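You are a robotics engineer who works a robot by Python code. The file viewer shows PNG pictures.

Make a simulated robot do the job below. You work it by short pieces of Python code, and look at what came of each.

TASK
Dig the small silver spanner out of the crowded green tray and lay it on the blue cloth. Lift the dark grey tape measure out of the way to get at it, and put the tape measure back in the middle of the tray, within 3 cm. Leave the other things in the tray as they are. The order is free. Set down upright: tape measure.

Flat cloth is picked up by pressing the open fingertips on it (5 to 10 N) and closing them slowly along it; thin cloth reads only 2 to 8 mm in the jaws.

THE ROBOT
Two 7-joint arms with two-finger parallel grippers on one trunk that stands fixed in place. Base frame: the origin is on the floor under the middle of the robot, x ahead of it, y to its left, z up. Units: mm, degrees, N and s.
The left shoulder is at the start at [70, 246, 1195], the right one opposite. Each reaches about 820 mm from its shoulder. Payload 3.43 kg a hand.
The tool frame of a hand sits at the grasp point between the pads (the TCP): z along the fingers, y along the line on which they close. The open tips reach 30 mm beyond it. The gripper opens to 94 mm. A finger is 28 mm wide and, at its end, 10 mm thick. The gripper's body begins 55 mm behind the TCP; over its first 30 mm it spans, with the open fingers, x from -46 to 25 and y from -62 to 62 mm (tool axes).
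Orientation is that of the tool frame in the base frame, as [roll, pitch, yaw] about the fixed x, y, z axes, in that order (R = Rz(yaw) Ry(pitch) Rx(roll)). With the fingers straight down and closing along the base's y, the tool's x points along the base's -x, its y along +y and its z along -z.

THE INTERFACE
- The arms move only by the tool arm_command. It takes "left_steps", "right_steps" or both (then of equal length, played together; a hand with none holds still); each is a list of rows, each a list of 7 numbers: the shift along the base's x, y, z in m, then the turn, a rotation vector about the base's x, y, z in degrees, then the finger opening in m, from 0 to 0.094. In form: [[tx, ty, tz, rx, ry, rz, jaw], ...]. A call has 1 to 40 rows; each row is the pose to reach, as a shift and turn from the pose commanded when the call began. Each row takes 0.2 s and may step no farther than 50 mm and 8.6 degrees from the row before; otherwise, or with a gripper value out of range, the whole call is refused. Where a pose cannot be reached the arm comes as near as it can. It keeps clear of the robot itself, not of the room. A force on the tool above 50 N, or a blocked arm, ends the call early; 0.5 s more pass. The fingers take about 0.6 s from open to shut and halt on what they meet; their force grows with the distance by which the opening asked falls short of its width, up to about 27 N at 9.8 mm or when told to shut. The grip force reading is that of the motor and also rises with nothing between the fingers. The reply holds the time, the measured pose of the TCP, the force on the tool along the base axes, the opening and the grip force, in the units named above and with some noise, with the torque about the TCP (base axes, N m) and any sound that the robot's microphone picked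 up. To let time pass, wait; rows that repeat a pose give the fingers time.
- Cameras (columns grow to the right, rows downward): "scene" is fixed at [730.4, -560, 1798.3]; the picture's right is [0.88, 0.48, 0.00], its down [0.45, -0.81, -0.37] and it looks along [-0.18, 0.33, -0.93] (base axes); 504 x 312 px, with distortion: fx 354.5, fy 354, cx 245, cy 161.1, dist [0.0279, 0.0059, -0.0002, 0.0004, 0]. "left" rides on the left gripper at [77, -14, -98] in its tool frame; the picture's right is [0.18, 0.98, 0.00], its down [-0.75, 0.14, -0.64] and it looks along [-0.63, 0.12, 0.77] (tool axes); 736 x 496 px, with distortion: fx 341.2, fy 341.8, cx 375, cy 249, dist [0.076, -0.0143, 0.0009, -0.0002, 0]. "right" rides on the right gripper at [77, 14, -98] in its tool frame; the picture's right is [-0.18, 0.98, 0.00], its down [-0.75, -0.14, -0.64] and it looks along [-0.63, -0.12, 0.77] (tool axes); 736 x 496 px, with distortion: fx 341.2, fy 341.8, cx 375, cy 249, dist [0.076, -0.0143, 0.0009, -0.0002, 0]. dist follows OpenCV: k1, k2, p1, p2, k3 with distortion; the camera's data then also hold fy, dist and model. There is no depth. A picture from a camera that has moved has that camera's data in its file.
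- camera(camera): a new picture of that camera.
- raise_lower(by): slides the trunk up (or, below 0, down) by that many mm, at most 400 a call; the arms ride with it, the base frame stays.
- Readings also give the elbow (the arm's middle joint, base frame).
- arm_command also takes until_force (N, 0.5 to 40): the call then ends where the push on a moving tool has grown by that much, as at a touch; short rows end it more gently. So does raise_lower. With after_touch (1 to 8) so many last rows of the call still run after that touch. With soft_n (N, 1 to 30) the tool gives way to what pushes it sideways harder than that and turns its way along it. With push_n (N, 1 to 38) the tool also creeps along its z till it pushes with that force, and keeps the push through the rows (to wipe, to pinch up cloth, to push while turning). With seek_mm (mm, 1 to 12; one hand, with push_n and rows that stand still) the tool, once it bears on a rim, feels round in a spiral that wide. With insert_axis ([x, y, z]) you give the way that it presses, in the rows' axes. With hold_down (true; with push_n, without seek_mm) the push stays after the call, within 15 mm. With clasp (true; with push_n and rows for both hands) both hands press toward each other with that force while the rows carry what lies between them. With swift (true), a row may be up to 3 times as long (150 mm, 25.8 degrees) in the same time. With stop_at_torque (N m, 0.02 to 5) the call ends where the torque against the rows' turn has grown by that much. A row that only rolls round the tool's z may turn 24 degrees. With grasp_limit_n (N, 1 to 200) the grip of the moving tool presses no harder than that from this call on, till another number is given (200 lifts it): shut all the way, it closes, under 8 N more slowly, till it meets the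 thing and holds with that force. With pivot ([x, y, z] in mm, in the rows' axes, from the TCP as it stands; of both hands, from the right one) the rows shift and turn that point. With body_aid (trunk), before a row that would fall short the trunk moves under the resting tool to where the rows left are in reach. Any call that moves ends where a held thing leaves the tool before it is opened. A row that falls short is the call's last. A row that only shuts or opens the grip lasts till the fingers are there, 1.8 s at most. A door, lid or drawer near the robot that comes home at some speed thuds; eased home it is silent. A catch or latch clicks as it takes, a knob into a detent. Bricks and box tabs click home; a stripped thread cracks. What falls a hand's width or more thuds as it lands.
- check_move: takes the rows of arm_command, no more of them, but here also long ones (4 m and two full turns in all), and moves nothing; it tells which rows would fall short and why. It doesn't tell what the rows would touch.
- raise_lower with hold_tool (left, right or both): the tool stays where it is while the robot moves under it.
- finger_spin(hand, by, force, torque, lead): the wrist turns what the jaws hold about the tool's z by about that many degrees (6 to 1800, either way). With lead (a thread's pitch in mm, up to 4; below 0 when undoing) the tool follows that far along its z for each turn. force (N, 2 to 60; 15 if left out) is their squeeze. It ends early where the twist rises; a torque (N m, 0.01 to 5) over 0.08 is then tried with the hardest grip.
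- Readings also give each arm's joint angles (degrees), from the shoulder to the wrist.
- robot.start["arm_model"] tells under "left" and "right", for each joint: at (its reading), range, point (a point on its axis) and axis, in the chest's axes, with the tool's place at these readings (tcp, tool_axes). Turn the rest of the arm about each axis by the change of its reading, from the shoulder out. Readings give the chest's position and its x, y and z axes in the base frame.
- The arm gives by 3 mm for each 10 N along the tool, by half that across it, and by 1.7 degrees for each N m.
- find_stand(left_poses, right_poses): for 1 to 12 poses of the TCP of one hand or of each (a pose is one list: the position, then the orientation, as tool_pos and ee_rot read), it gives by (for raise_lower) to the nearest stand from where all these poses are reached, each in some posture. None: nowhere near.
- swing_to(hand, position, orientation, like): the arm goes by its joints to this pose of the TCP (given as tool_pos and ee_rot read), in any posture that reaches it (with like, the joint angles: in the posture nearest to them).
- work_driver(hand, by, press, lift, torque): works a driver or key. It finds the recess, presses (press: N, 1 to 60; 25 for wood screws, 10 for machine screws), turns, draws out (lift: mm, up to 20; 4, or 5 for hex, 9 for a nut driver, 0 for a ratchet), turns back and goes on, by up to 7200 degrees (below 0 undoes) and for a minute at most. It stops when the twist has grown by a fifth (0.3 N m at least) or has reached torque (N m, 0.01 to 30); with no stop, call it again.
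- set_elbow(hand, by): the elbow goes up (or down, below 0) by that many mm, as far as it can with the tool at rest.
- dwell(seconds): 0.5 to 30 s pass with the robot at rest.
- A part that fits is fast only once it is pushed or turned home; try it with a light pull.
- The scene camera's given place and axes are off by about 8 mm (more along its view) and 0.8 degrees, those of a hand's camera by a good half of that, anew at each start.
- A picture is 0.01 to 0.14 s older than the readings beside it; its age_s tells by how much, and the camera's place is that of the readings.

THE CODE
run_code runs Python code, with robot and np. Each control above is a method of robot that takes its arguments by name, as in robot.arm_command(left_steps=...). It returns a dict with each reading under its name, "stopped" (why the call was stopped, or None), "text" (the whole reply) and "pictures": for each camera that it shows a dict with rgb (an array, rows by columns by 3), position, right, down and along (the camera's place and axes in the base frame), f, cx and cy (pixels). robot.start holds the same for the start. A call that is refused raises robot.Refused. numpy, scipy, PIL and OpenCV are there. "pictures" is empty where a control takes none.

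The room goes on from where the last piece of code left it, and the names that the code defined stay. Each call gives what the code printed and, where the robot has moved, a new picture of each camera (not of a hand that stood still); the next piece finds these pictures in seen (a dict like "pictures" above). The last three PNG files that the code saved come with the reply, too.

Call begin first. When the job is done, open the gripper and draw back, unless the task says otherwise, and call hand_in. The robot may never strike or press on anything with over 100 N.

Request:
begin()

```text
The code runs in /workdir/runs/start0.
t: 0.0
left_tool_pos: [416.5, -82.4, 1149.2]
left_ee_rot: [180.0, 0.0, -180.0]
left_force: [-0.3, 0.3, 0.3]
left_moment: [0.04, 0.01, 0.01]
left_width: 94.0
left_gripper_force: 0.0
left_joint angles: [145.9, -5.3, 55.3, 86.2, -2.0, -84.1, 84.9]
left_elbow: [246.0, 195.7, 1421.8]
right_tool_pos: [321.8, -491.0, 1201.2]
right_ee_rot: [-179.9, -0.1, 180.0]
right_force: [-0.6, -0.1, -0.7]
right_moment: [0.0, 0.0, 0.03]
right_width: 94.0
right_gripper_force: 0.0
right_joint angles: [167.1, -11.5, -55.1, 111.4, 42.4, -84.5, -35.6]
right_elbow: [150.5, -213.2, 1470.5]
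trunk travel left (down, up): [-775.0, 65.0]
chest position: [0.2, -0.0, 1195.0]
chest axes: [[1.0, 0.0, -0.0001], [0.0, 1.0, 0.0002], [0.0001, -0.0002, 1.0]]
at 0 s; pictures: scene, right, left
```

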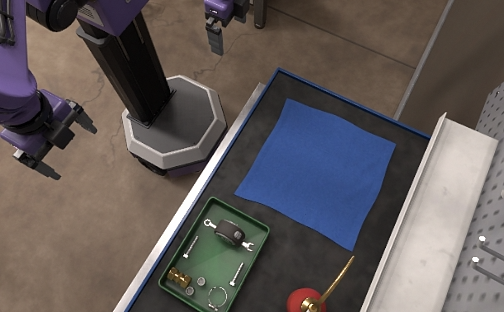

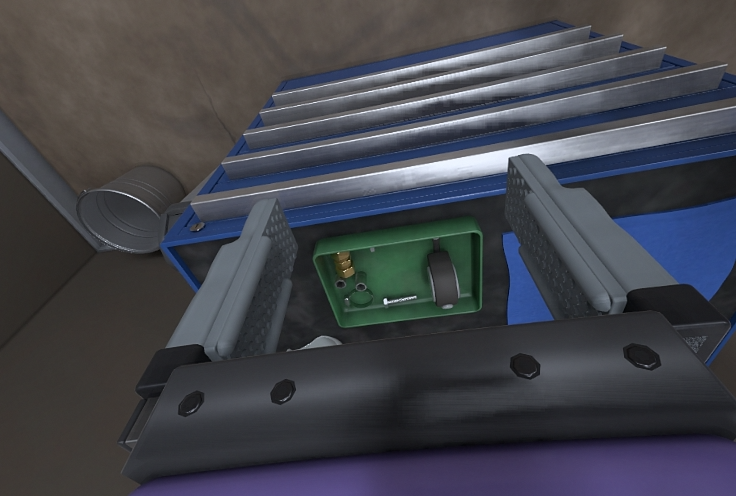

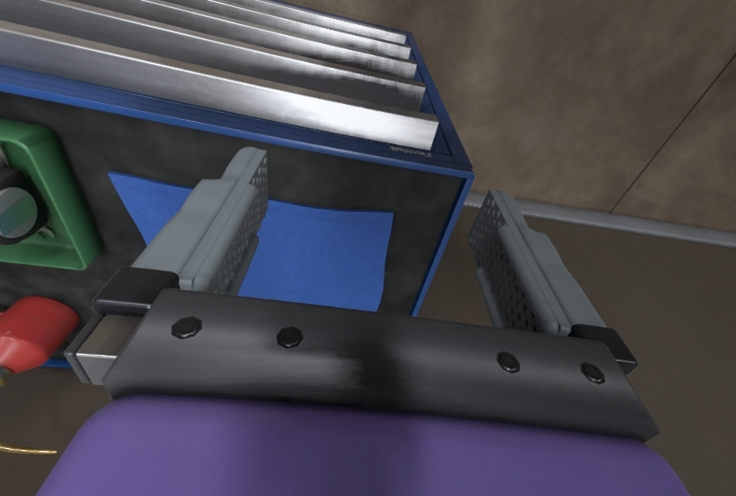

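```python
from PIL import Image
import cv2
print(robot.start.keys())
for k,p in robot.start['pictures'].items():
    print(k,{a:b for a,b in p.items() if a!='rgb'})
P0=robot.start['pictures']
def crop(p,box,s,name):
    im=Image.fromarray(np.array(p['rgb']).astype(np.uint8)).crop(box)
    im=im.resize((im.width*s,im.height*s),Image.BICUBIC); im.save(name)
crop(P0['scene'],(140,180,380,312),5,'a.png')
crop(P0['right'],(290,200,530,360),5,'b.png')
print(robot.start['arm_model'])
```

```text
dict_keys(['stopped', 'text', 't', 'left_tool_pos', 'left_ee_rot', 'left_force', 'left_moment', 'left_width', 'left_gripper_force', 'left_joint angles', 'left_elbow', 'right_tool_pos', 'right_ee_rot', 'right_force', 'right_moment', 'right_width', 'right_gripper_force', 'right_joint angles', 'right_elbow', 'trunk travel left (down, up)', 'chest position', 'chest axes', 'pictures', 'arm_model'])
scene {'position': array([ 730.4, -560. , 1798.3]), 'right': array([0.8767, 0.4811, 0.    ]), 'down': array([ 0.4467, -0.814 , -0.3714]), 'along': array([-0.1787,  0.3256, -0.9285]), 'f': 354.5, 'cx': 245.0, 'cy': 161.1, 'fy': 354.0, 'dist': array([ 0.0279,  0.0059, -0.0002,  0.0004,  0.    ]), 'model': 'radial', 'age_s': 0.105}
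right {'position': array([ 246.4, -474.3, 1297.9]), 'right': array([ 0.1826,  0.9832, -0.0014]), 'down': array([ 0.7548, -0.1393,  0.641 ]), 'along': array([ 0.63  , -0.1181, -0.7675]), 'f': 341.2, 'cx': 375.0, 'cy': 249.0, 'fy': 341.8, 'dist': array([ 0.076 , -0.0143,  0.0009, -0.0002,  0.    ]), 'model': 'radial', 'age_s': 0.038}
left {'position': array([ 338.6,  -95.5, 1244. ]), 'right': array([-0.1836,  0.983 , -0.0025]), 'down': array([0.7517, 0.1419, 0.6441]), 'along': array([ 0.6335,  0.1164, -0.765 ]), 'f': 341.2, 'cx': 375.0, 'cy': 249.0, 'fy': 341.8, 'dist': array([ 0.076 , -0.0143,  0.0009, -0.0002,  0.    ]), 'model': 'radial', 'age_s': 0.048}
{'left': {'at': [145.92, -5.25, 55.35, 86.16, -2.03, -84.12, 84.85], 'range': [[-66.0, 170.0], [-23.0, 147.0], [-147.0, 147.0], [2.0, 144.0], [-164.0, 164.0], [-164.0, 164.0], [-172.0, 172.0]], 'point': [[69.9, 177.3, 0.0], [69.9, 246.5, 0.0], [118.3, 238.5, 71.7], [244.1, 195.7, 227.6], [309.6, 106.5, 218.0], [415.4, -80.8, 144.1], [415.5, -80.9, 89.1]], 'axis': [[0.0, -1.0, 0.0002], [-0.8283, 0.0001, 0.5603], [-0.558, 0.0915, -0.8248], [0.7105, 0.5661, -0.4179], [-0.4651, 0.8235, 0.3248], [-0.8637, -0.0769, 0.4981], [-0.0025, 0.0012, 1.0]], 'slides': [False, False, False, False, False, False, False], 'tcp': [415.8, -81.1, -45.9], 'tool_axes': [[-1.0, 0.0002, -0.0025], [0.0002, 1.0, -0.0012], [0.0025, -0.0012, -1.0]]}, 'right': {'at': [167.05, -11.48, -55.06, 111.45, 42.43, -84.51, -35.58], 'range': [[-66.0, 170.0], [-23.0, 147.0], [-147.0, 147.0], [2.0, 144.0], [-164.0, 164.0], [-164.0, 164.0], [-172.0, 172.0]], 'point': [[69.9, -176.9, 0.1], [69.9, -246.1, 0.1], [88.9, -228.8, 83.1], [151.1, -212.2, 277.6], [214.2, -303.3, 270.0], [321.9, -489.9, 197.1], [321.8, -490.0, 142.1]], 'axis': [[0.0, -1.0, 0.0002], [0.9746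, 0.0, -0.224], [0.2195, 0.1992, 0.9551], [0.7734, 0.5612, -0.2948], [0.4733, -0.8205, -0.3205], [-0.504, -0.7058, -0.4978], [-0.0013, -0.0024, -1.0]], 'slides': [False, False, False, False, False, False, False], 'tcp': [321.6, -490.4, 7.1], 'tool_axes': [[-1.0, -0.0007, 0.0013], [-0.0007, 1.0, -0.0024], [-0.0013, -0.0024, -1.0]]}}
at 0 s; pictures: a.png, b.png
```

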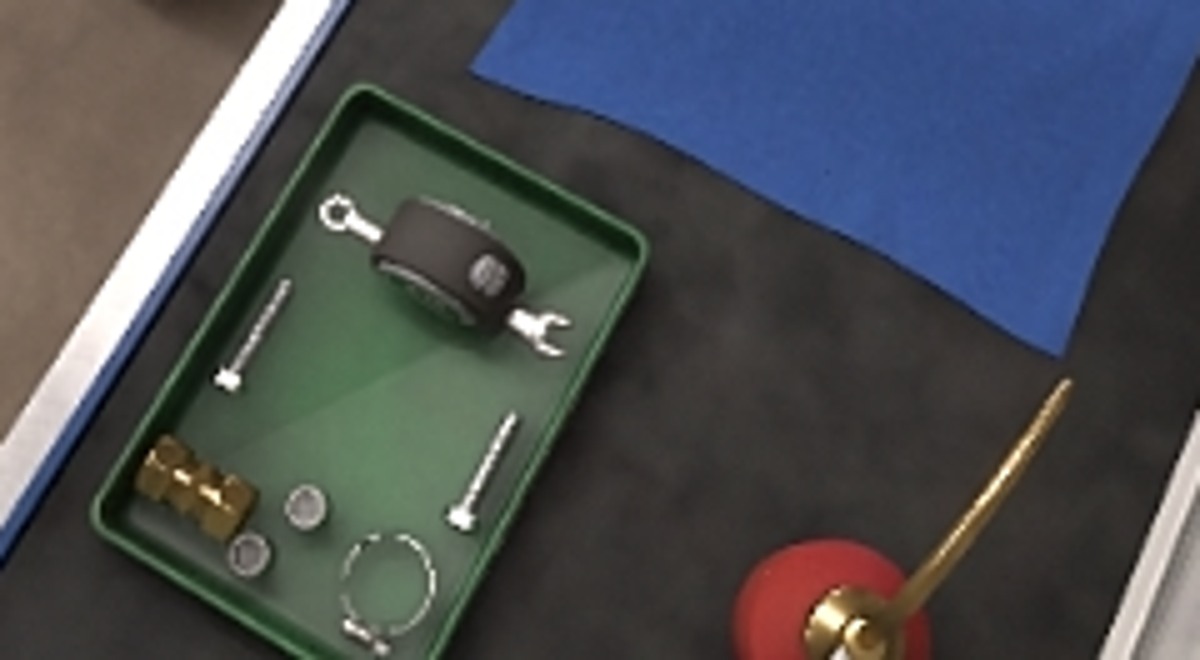

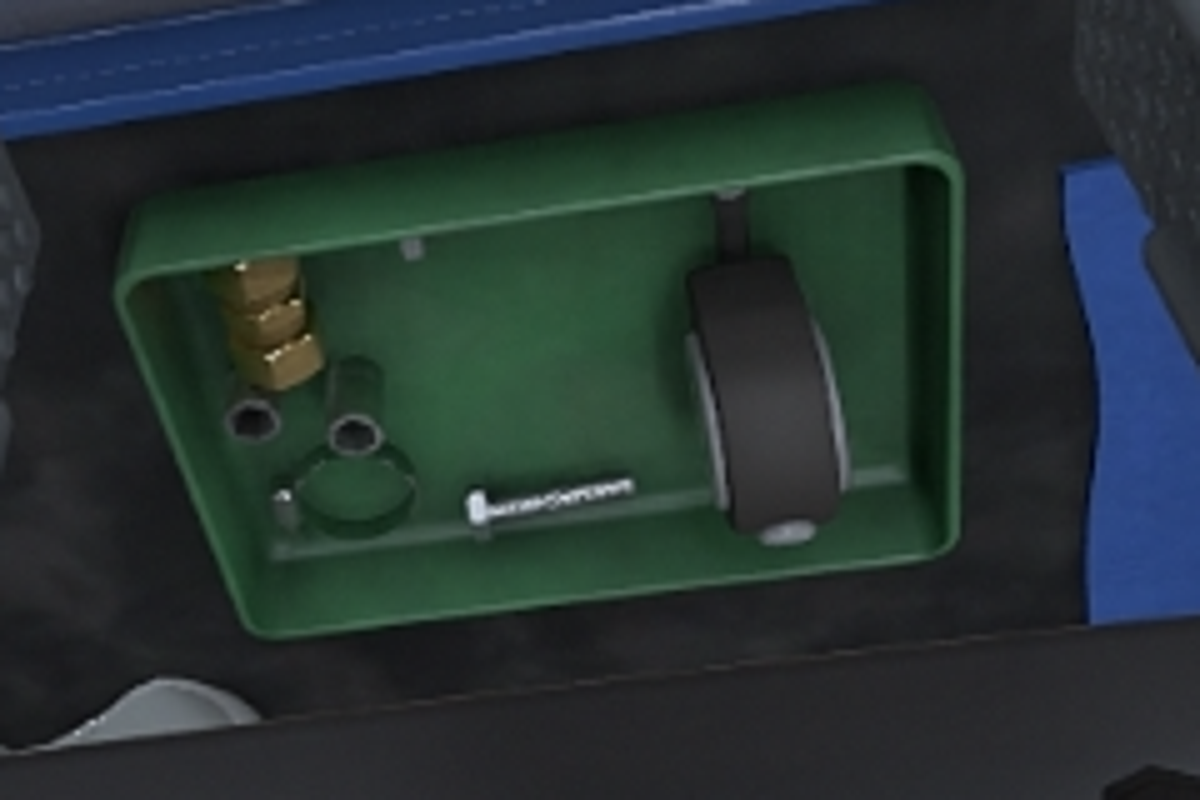

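```python
from scipy.spatial.transform import Rotation as Rot
def KD(p):
    return np.array([[p['f'],0,p['cx']],[0,p['fy'],p['cy']],[0,0,1.]]),np.array(p['dist'],float)
def ray(p,u,v):
    K,D=KD(p)
    x,y=cv2.undistortPoints(np.array([[[u,v]]],float),K,D)[0,0]
    d=x*np.array(p['right'])+y*np.array(p['down'])+np.array(p['along'])
    return np.array(p['position'],float),d/np.linalg.norm(d)
def onz(p,u,v,z):
    o,d=ray(p,u,v); return o+d*(z-o[2])/d[2]
def tri(obs):
    A=np.zeros((3,3));b=np.zeros(3);rs=[]
    for p,u,v in obs:
        o,d=ray(p,u,v);M=np.eye(3)-np.outer(d,d);A+=M;b+=M@o;rs.append((o,M))
    X=np.linalg.solve(A,b)
    return X.round(1),[round(float(np.linalg.norm(M@(X-o))),1) for o,M in rs]
def proj(p,X):
    K,D=KD(p)
    R=np.array([p['right'],p['down'],p['along']])
    c=(np.atleast_2d(X)-p['position'])@R.T
    return cv2.projectPoints(c.astype(float),np.zeros(3),np.zeros(3),K,D)[0][:,0]
S=P0['scene'];Rr=P0['right'];L=P0['left']
print('A',tri([(S,212,197),(Rr,481,232)]))
print('B',tri([(S,269.6,229),(Rr,481,311)]))
print('C',tri([(S,158.4,284),(Rr,313.6,258)]))
print('cloth',tri([(S,234.4,194),(Rr,502.4,234),(L,107,172)]))
print('cloth2',tri([(S,287,99),(L,393,212)]))
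print('button',tri([(S,237.8,235),(Rr,447.6,306.4)]))
print('bolt head',tri([(S,232.4,283.6),(Rr,385.6,301.6)]))
print('bench corner',tri([(S,278,68),(L,473,174)]))
```

```text
A (array([ 539.1, -385.5,  937.7]), [2.2, 2.2])
B (array([ 702.5, -385.3,  935.6]), [0.5, 0.5])
C (array([ 538.5, -617.3,  942.2]), [1.7, 1.7])
cloth (array([ 576.1, -345.3,  899.6]), [5.4, 4.1, 4.7])
cloth2 (array([567.9, -24.4, 901.1]), [9.4, 9.4])
button (array([ 644.9, -440. ,  966.6]), [0.8, 0.8])
bolt head (array([ 683.4, -537.2,  908.9]), [0.5, 0.5])
bench corner (array([498.8,  50.5, 910.5]), [11.5, 11.5])
at 0 s; pictures: none, as the robot has not moved
```

```python
print('spout',tri([(S,354,256),(L,55,452)]))
print('can',onz(S,306,305,950), onz(S,312,307,1000))
st=dict(robot.start)
def pose(h='right'):
    return np.array(st[h+'_tool_pos'],float),Rot.from_euler('xyz',st[h+'_ee_rot'],degrees=True)
def Rt(yaw=0,pitch=0,roll=0):
    # fingers down; yaw about z; pitch>0 tips fingers toward the robot
    return Rot.from_euler('z',yaw,degrees=True)*Rot.from_euler('y',pitch,degrees=True)*Rot.from_euler('x',roll,degrees=True)*Rot.from_euler('xyz',[180,0,180],degrees=True)
JAW={'right':0.094,'left':0.094}
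def rows_to(pos,R=None,jaw=None,h='right',step=25,astep=5,hold=0):
    p0,R0=pose(h)
    d=(np.array(pos,float)-p0) if pos is not None else np.zeros(3)
    rv=(R*R0.inv()).as_rotvec(degrees=True) if R is not None else np.zeros(3)
    n=int(max(1,np.ceil(np.linalg.norm(d)/step),np.ceil(np.linalg.norm(rv)/astep)))
    j=JAW[h] if jaw is None else jaw
    rows=[[*(d*(i/n)/1000),*(rv*i/n),j] for i in range(1,n+1)]
    rows+= [rows[-1]]*hold
    return [[float(x) for x in r] for r in rows]
def show(r,h='right'):
    print('t',r.get('t'),'stop',r['stopped'],{k.replace(h+'_',''):r[k] for k in r if k.startswith(h+'_')}, [l for l in r['text'].split('\n') if 'sound' in l.lower() or 'heard' in l.lower()])
def cmd(rows,h='right',**kw):
    r=robot.arm_command(**{h+'_steps':rows},**kw); st.update(r); JAW[h]=rows[-1][6]; show(r,h); return r
def move(pos,R=None,jaw=None,h='right',step=25,astep=5,hold=0,**kw):
    return cmd(rows_to(pos,R,jaw,h,step,astep,hold),h,**kw)
def snap(c='right'):
    return robot.camera(camera=c)['pictures'][c]
print(Rt(0,25).as_matrix().round(2))
rows=rows_to([590,-490,1100],Rt(0,25))
print(robot.check_move(right_steps=rows)['text'])
```

```text
spout (array([ 874.7, -384.1, 1068.2]), [6.6, 6.6])
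can [ 849.81959305 -498.02642876  950.        ] [ 855.23734066 -499.12997886 1000.        ]
[[-0.91  0.   -0.42]
 [ 0.    1.    0.  ]
 [ 0.42  0.   -0.91]]
right hand would fall short: row 12 (row 12: the arm is stretched; short by 24.0 mm and 2.0 degrees; no clear posture reaches the last pose from here; it does with the tool turned by [0.0, -30.0, 0.0] degrees about the base axes; with body_aid the robot looks for a place from which the rows are in reach)
at 0 s; pictures: scene
```

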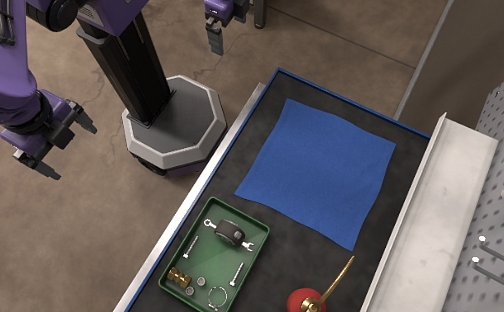

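```python
for pos,R in [([620,-440,930],Rt()),([620,-501,930],Rt()),([620,-501,1060],Rt()),([700,-200,930],Rt()),([560,-490,1080],Rt(0,20)),([620,-470,1080],Rt(0,15))]:
    print(pos,robot.check_move(right_steps=rows_to(pos,R))['text'])
print(robot.find_stand(right_poses=[[620,-440,930,180,0,180],[620,-501,930,180,0,180],[620,-501,1060,180,0,180],[700,-200,930,180,0,180]])['text'])
```

```text
[620, -440, 930] every row is in reach
[620, -501, 930] every row is in reach
[620, -501, 1060] every row is in reach
[700, -200, 930] right hand would fall short: row 22 (row 22: the arm is stretched; short by 11.0 mm and 0.0 degrees; no clear posture reaches the last pose from here; it does with the tool turned by [21.0, -21.0, 0.0] degrees about the base axes; with body_aid the robot looks for a place from which the rows are in reach)
[560, -490, 1080] every row is in reach
[620, -470, 1080] right hand would fall short: row 13 (row 13: the arm is stretched; short by 17.0 mm and 1.0 degrees; no clear posture reaches the last pose from here; it does with the tool turned by [0.0, -30.0, 0.0] degrees about the base axes; with body_aid the robot looks for a place from which the rows are in reach)
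by: None
at 0 s; pictures: scene
```

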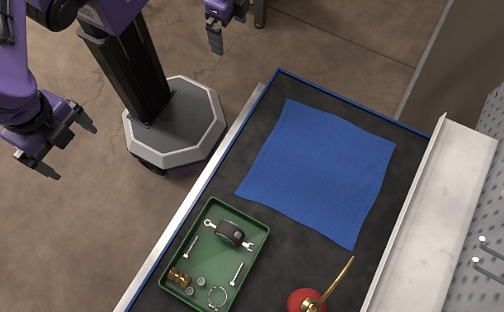

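```python
r=move([560,-480,1080],Rt(0,20),hold=2)
V1=snap()
print({a:b for a,b in V1.items() if a!='rgb'})
```

```text
t 3.0 stop None {'tool_pos': [558.5, -480.5, 1082.4], 'ee_rot': [179.9, -20.3, 180.0], 'force': [-0.3, -0.4, -0.3], 'mean force': [0.81, 0.02, 0.29], 'moment': [0.01, -0.02, 0.0], 'width': 94.0, 'gripper_force': 0.0, 'joint angles': [116.7, 11.8, -32.6, 40.9, 54.5, -118.9, 10.1], 'elbow': [330.1, -320.2, 1294.4]} []
{'position': array([ 521.1, -464.3, 1200.6]), 'right': array([ 0.1742,  0.9829, -0.0604]), 'down': array([ 0.9286, -0.1435,  0.3422]), 'along': array([ 0.3278, -0.1157, -0.9376]), 'f': 341.2, 'cx': 375.0, 'cy': 249.0, 'fy': 341.8, 'dist': array([ 0.076 , -0.0143,  0.0009, -0.0002,  0.    ]), 'model': 'radial', 'age_s': 0.027}
at 3 s; pictures: scene, right
```

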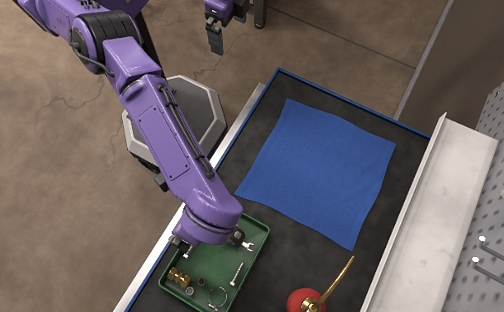

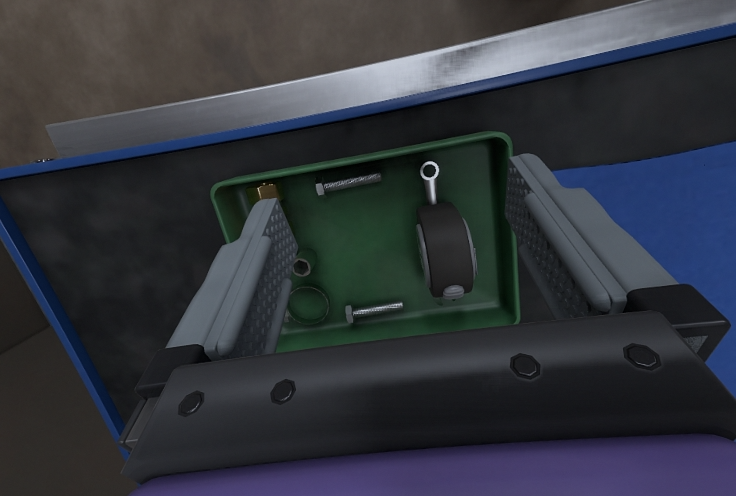

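```python
def cropg(p,box,s,name,g=0.6):
    a=(255*(np.array(p['rgb'])/255.)**g).astype(np.uint8)
    im=Image.fromarray(a).crop(box); im=im.resize((im.width*s,im.height*s),Image.BICUBIC); im.save(name)
cropg(V1,(200,120,540,350),4,'a.png')
r=move([590,-440,1050],Rt(0,10),hold=2)
V2=snap()
cropg(V2,(260,120,540,350),4,'b.png')
```

```text
t 4.5 stop None {'tool_pos': [592.4, -438.4, 1047.6], 'ee_rot': [-179.8, -9.7, 180.0], 'force': [0.5, -1.0, -0.5], 'mean force': [0.41, 0.22, -0.54], 'moment': [0.0, -0.04, -0.01], 'width': 94.0, 'gripper_force': 0.1, 'joint angles': [118.0, 3.7, -35.1, 52.0, 54.9, -97.4, -0.1], 'elbow': [337.8, -283.6, 1311.9]} []
at 5 s; pictures: scene, right, a.png, b.png
```

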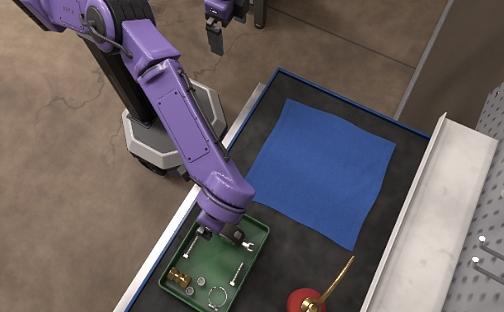

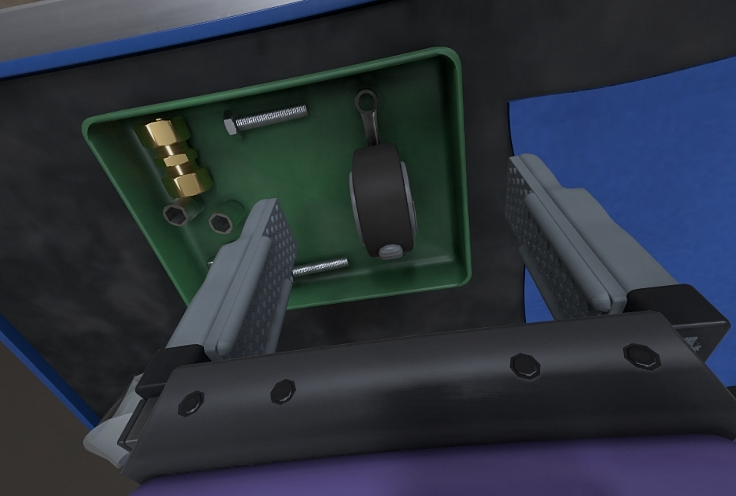

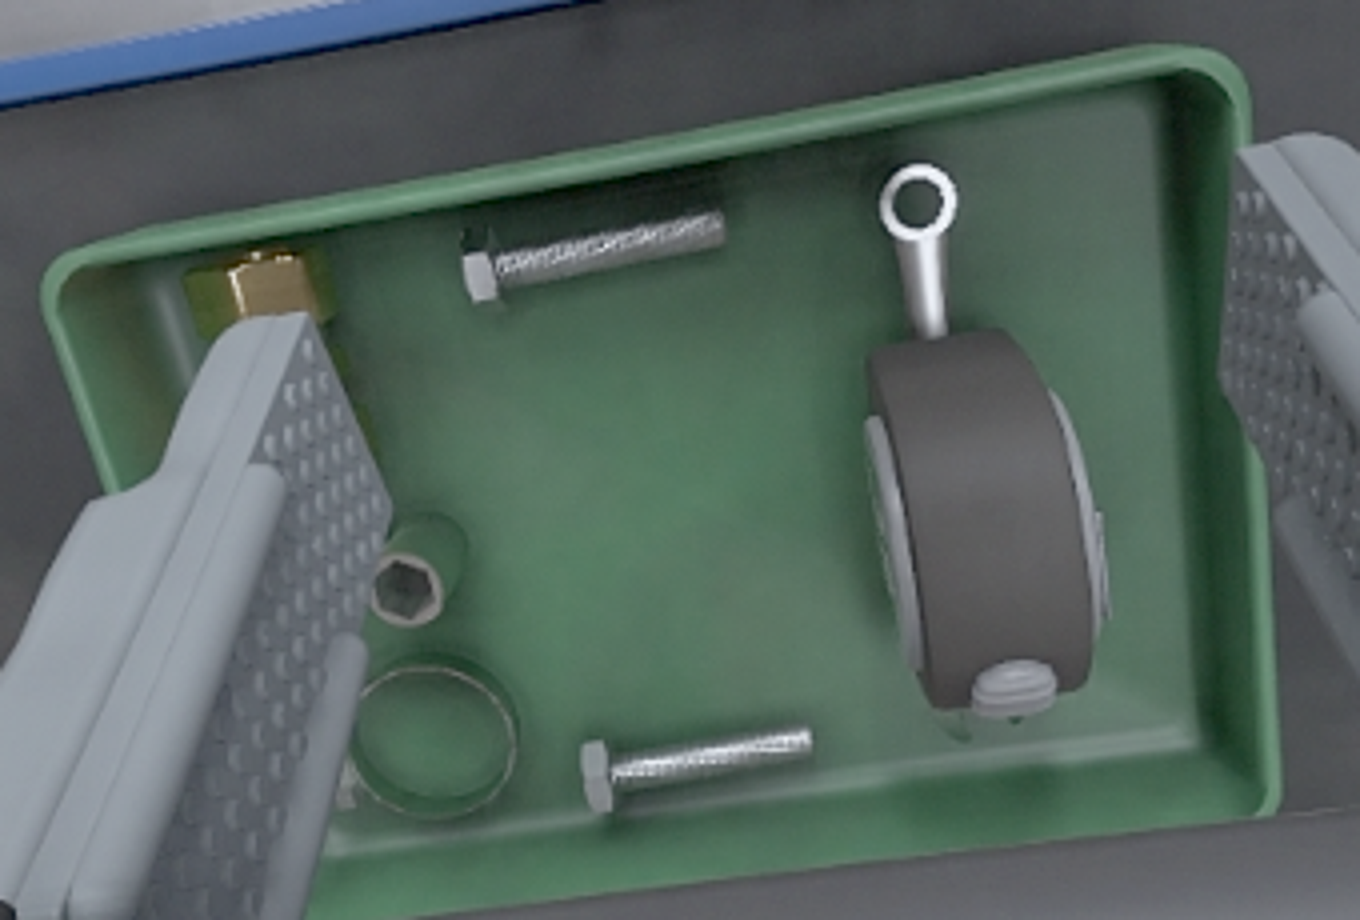

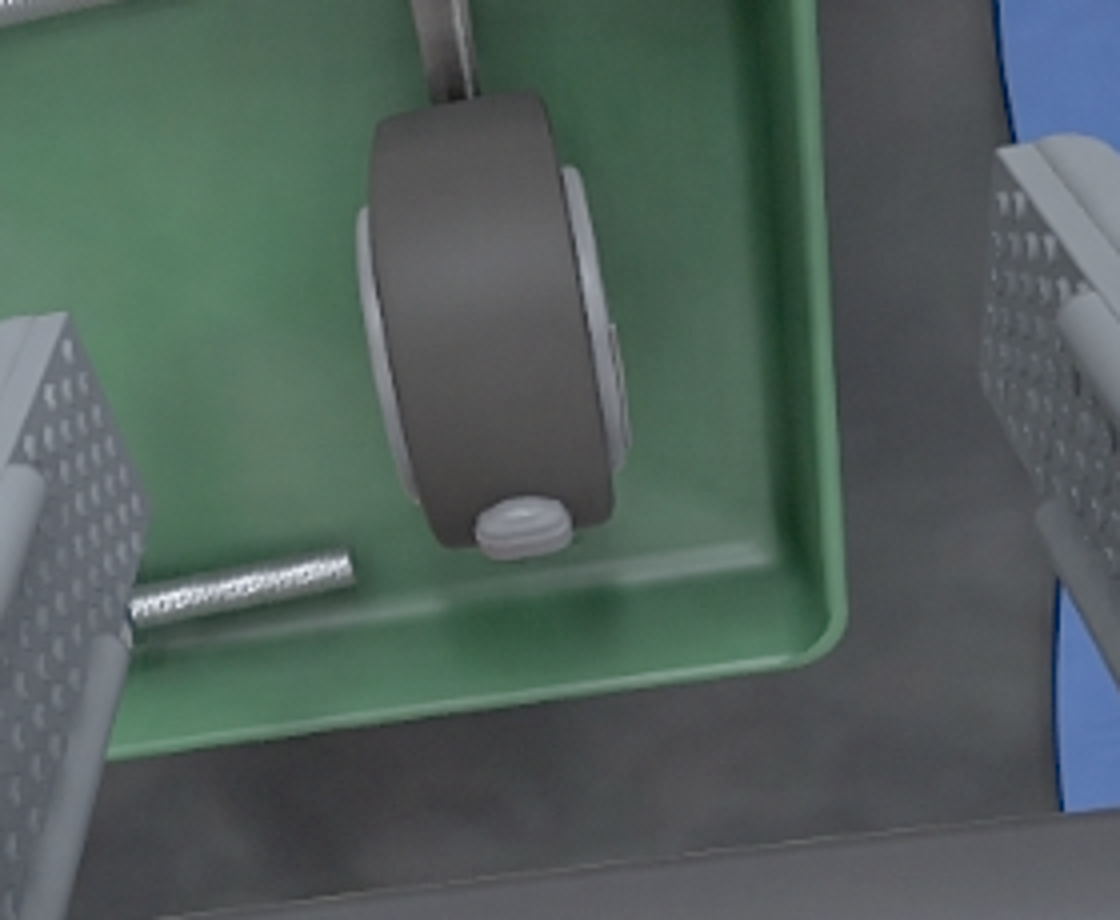

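```python
print('ring',tri([(V1,429.5,170.5),(V2,366,101),(S,207.6,222.6)]),tri([(V1,429.5,170.5),(V2,366,101)]))
print('button',tri([(V1,453.3,291.3),(V2,391,251),(Rr,447.6,306.4)]),tri([(V1,453.3,291.3),(V2,391,251),(S,237.8,235)]))
print('boltend',tri([(V1,402.5,305),(V2,348,261.5),(Rr,416.8,297.2)]))
print('A',tri([(V1,507,134),(V2,455,51),(Rr,480,232)]))
print('B',tri([(V1,518,322),(V2,469,283),(Rr,480.5,310.5)]))
print('C',tri([(V1,213,187),(V2,85,121),(Rr,314.5,256)]))
def ortho(p,z,x0,x1,y0,y1,s=4,g=0.6):
    xs=np.arange(x1,x0,-1/s); ys=np.arange(y1,y0,-1/s)
    X,Y=np.meshgrid(xs,ys,indexing='ij')
    uv=proj(p,np.stack([X.ravel(),Y.ravel(),np.full(X.size,z)],1)).reshape(*X.shape,2).astype(np.float32)
    a=(255*(np.array(p['rgb'])/255.)**g).astype(np.uint8)
    im=cv2.remap(a,uv[...,0],uv[...,1],cv2.INTER_CUBIC)
    for x in range(int(np.ceil(x0/20))*20,int(x1),20):
        r_=int((x1-x)*s); cv2.line(im,(0,r_),(12,r_),(255,255,0),1); cv2.putText(im,str(x),(14,r_+4),0,0.4,(255,255,0),1)
        for y in range(int(np.ceil(y0/20))*20,int(y1),20):
            cv2.circle(im,(int((y1-y)*s),r_),1,(255,0,0),-1)
    for y in range(int(np.ceil(y0/20))*20,int(y1),20):
        c=int((y1-y)*s); cv2.line(im,(c,0),(c,12),(255,255,0),1); cv2.putText(im,str(y),(c-18,24),0,0.4,(255,255,0),1)
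    return im
Image.fromarray(ortho(V2,905,520,720,-640,-360)).save('a.png')
Image.fromarray(ortho(V2,950,520,720,-640,-360)).save('b.png')
Image.fromarray(ortho(S,905,520,720,-640,-360,g=1)).save('c.png')
```

```text
ring (array([ 559.7, -443. ,  922.2]), [1.5, 0.6, 0.9]) (array([ 561.3, -443.5,  909.9]), [0.4, 0.4])
button (array([ 645.3, -440.7,  966. ]), [0.1, 0.3, 0.2]) (array([ 644.9, -440.2,  966.8]), [0.7, 0.3, 0.9])
boltend (array([ 684.6, -484.4,  906.4]), [0.2, 0.2, 0.1])
A (array([ 542.8, -387.8,  932.3]), [0.1, 0.1, 0.1])
B (array([ 697.3, -387.8,  939. ]), [1.2, 1.6, 0.5])
C (array([ 542.6, -616.1,  932.7]), [0.9, 1.4, 1.0])
at 5 s; pictures: a.png, b.png, c.png
```

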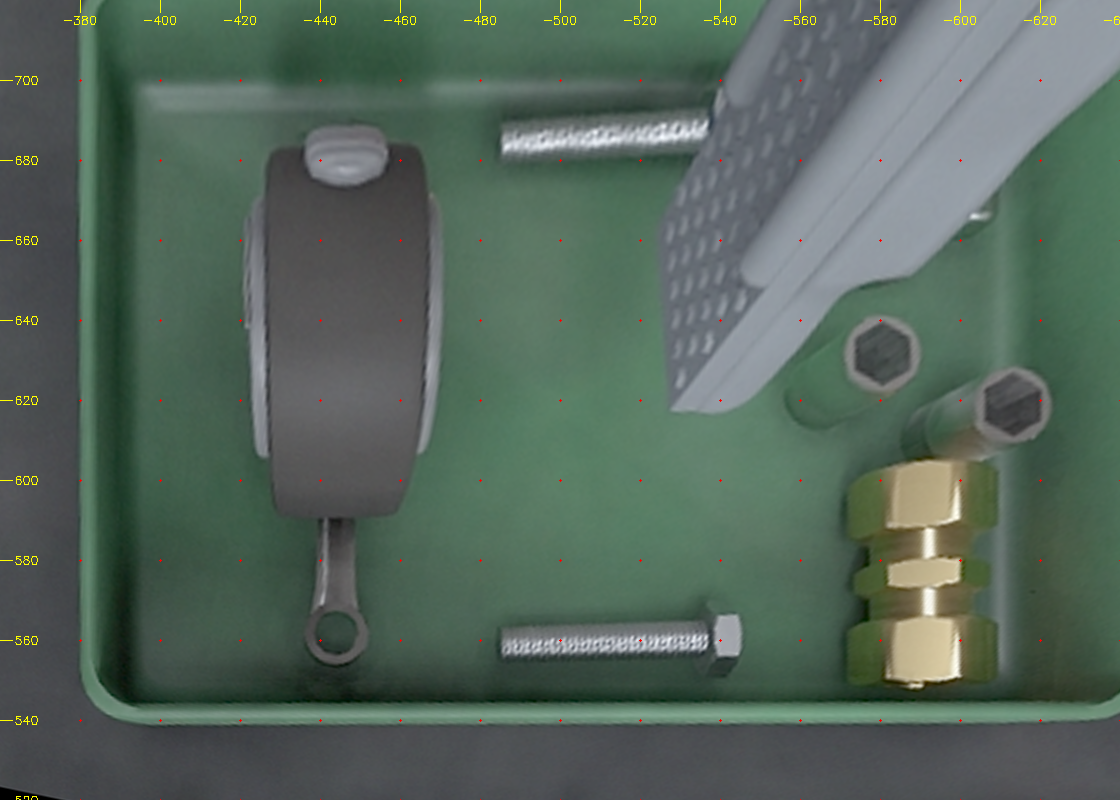

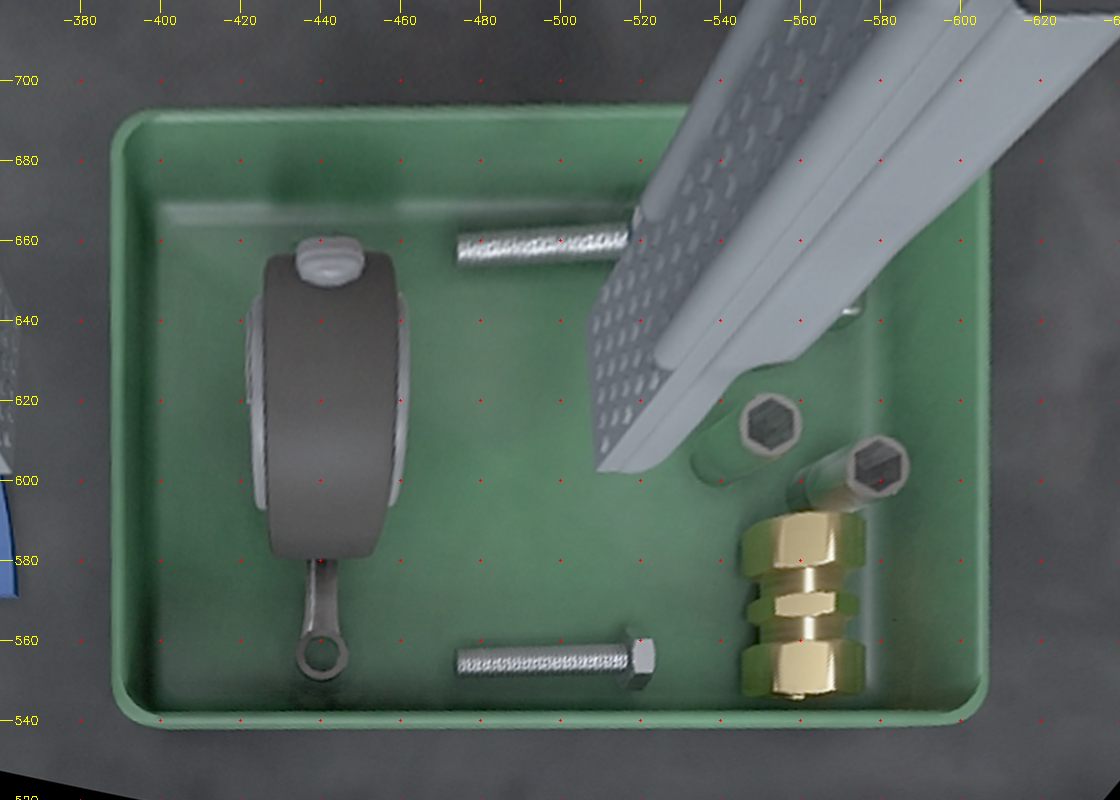

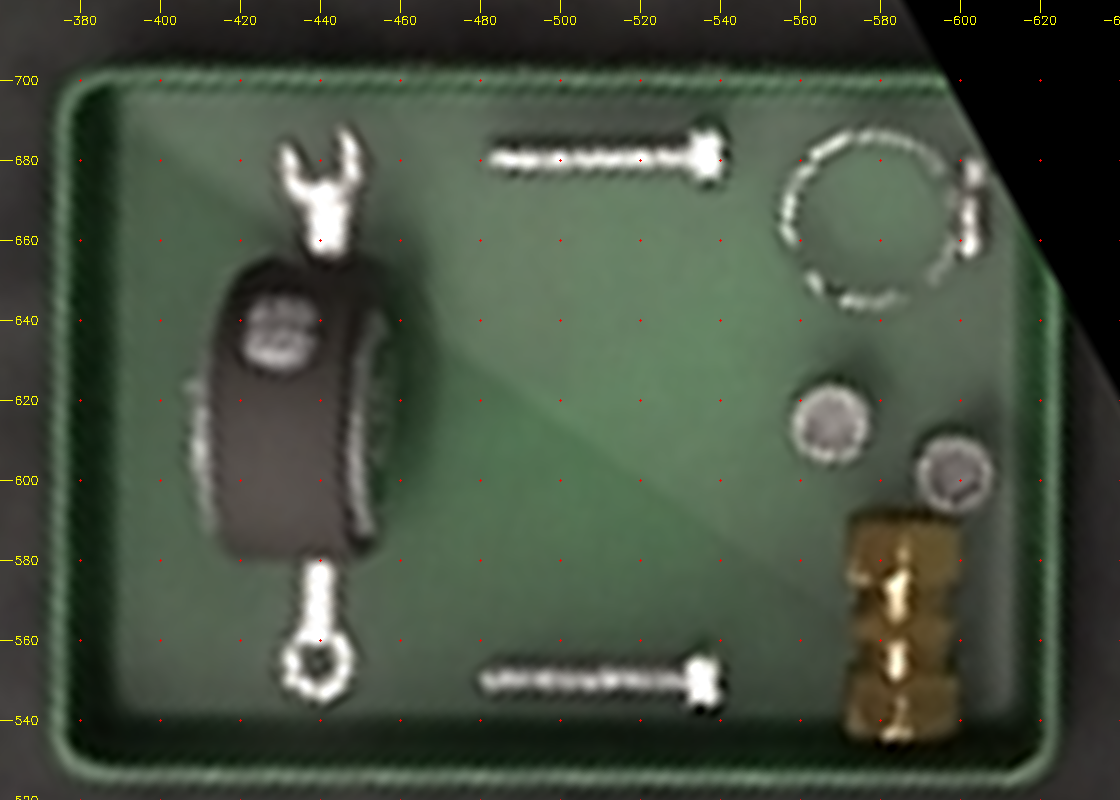

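```python
def toolray(p,u,v,h='right'):
    p0,R0=pose(h);o,d=ray(p,u,v);return R0.inv().apply(o-p0),R0.inv().apply(d)
for (u,v,y) in [(276.5,198,-47),(297.5,249,-47),(509,157,47),(505.3,214,47)]:
    o,d=toolray(V2,u,v); print(o.round(1),(o+d*(y-o[1])/d[1]).round(1),(o+d*(30-o[2])/d[2]).round(1))
r=move([621,-443,1025],Rt(),hold=3)
V3=snap()
cropg(V3,(240,60,560,330),4,'a.png')
```

```text
[ 77.5  14.4 -98.5] [  2.  -47.   41.6] [  8.3 -41.9  30. ]
[ 77.5  14.4 -98.5] [-28.5 -47.   40. ] [-20.9 -42.6  30. ]
[ 77.5  14.4 -98.5] [22.9 47.   3.3] [ 8.7 55.5 30. ]
[ 77.5  14.4 -98.5] [ 1.5 47.   2.9] [-18.9  55.7  30. ]
t 5.6 stop None {'tool_pos': [620.3, -444.6, 1025.2], 'ee_rot': [-180.0, -0.3, 179.9], 'force': [0.4, 0.1, 0.8], 'mean force': [0.94, -0.21, -0.04], 'moment': [-0.01, 0.01, 0.0], 'width': 94.0, 'gripper_force': 0.0, 'joint angles': [116.1, 4.5, -34.8, 52.4, 54.9, -84.1, -7.5], 'elbow': [340.3, -286.0, 1304.1]} []
at 6 s; pictures: scene, right, a.png
```

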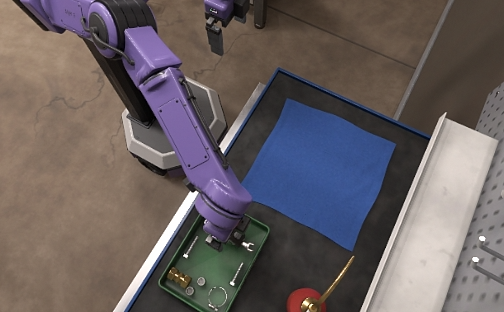

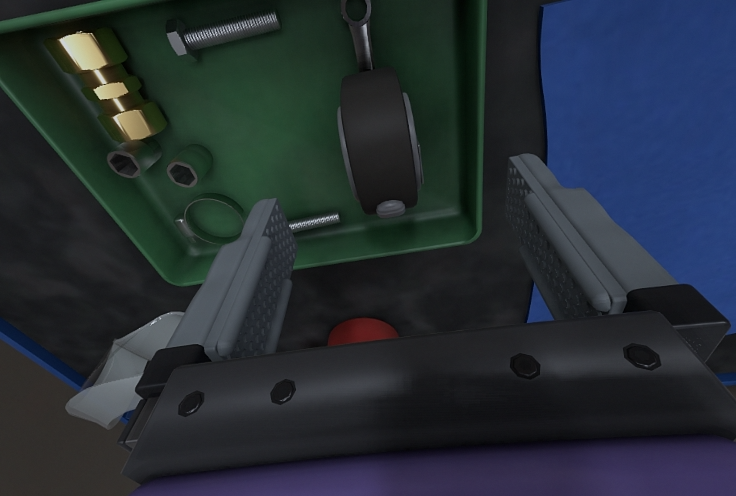

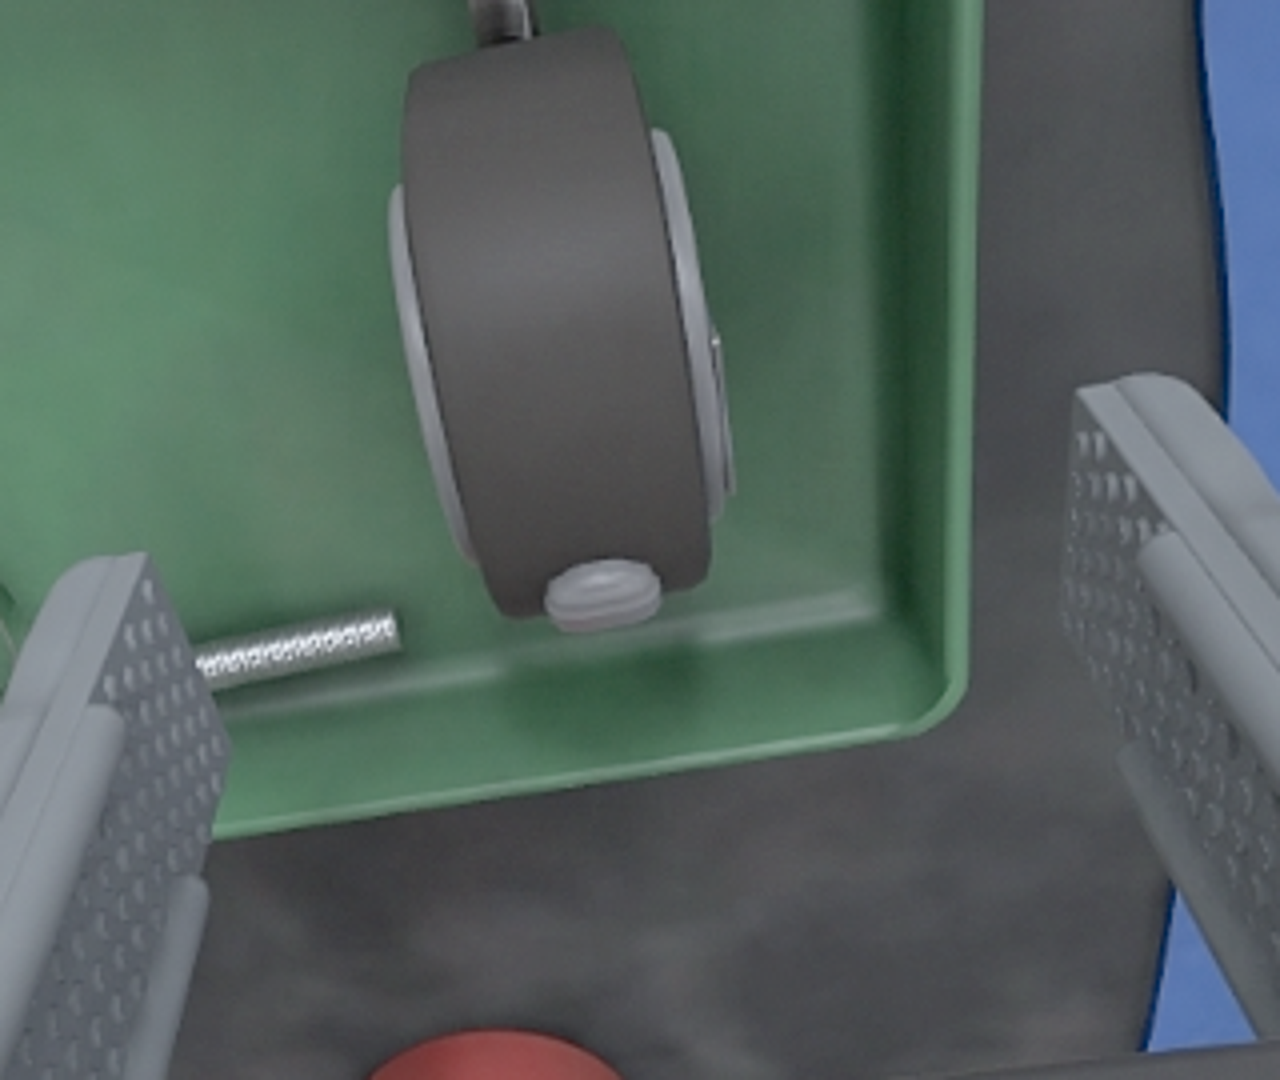

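```python
z6=[0]*6
r=cmd([z6+[0.05]]*4); V4=snap()
r=cmd([z6+[0.012]]*4); V5=snap(); w5=st['right_width']
cropg(V4,(280,120,520,320),5,'a.png'); cropg(V5,(280,120,520,320),5,'b.png')
r=cmd([z6+[0.07]]*4)
```

```text
t 6.8 stop None {'tool_pos': [620.3, -444.3, 1025.6], 'ee_rot': [179.9, -0.2, 179.9], 'force': [0.0, -0.3, -0.3], 'mean force': [0.12, -0.27, -0.02], 'moment': [-0.01, 0.01, -0.04], 'width': 50.1, 'gripper_force': 0.0, 'joint angles': [116.3, 4.5, -34.8, 52.6, 54.9, -83.9, -7.6], 'elbow': [335.4, -285.3, 1304.0]} []
t 8.0 stop None {'tool_pos': [620.5, -444.5, 1025.2], 'ee_rot': [179.9, -0.2, 179.9], 'force': [0.0, 0.7, -0.5], 'mean force': [0.25, 0.02, -0.07], 'moment': [-0.03, -0.01, -0.04], 'width': 11.9, 'gripper_force': 0.0, 'joint angles': [116.2, 4.5, -34.8, 52.5, 54.9, -84.0, -7.5], 'elbow': [340.2, -289.3, 1302.5]} []
t 9.4 stop None {'tool_pos': [620.7, -444.6, 1025.0], 'ee_rot': [179.9, -0.2, 179.9], 'force': [0.6, 0.2, 0.0], 'mean force': [0.19, 0.22, -0.18], 'moment': [-0.04, -0.01, -0.02], 'width': 70.1, 'gripper_force': 0.1, 'joint angles': [116.1, 4.6, -34.7, 52.3, 54.9, -84.0, -7.5], 'elbow': [341.4, -285.1, 1300.8]} []
at 9 s; pictures: scene, right, a.png, b.png
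```

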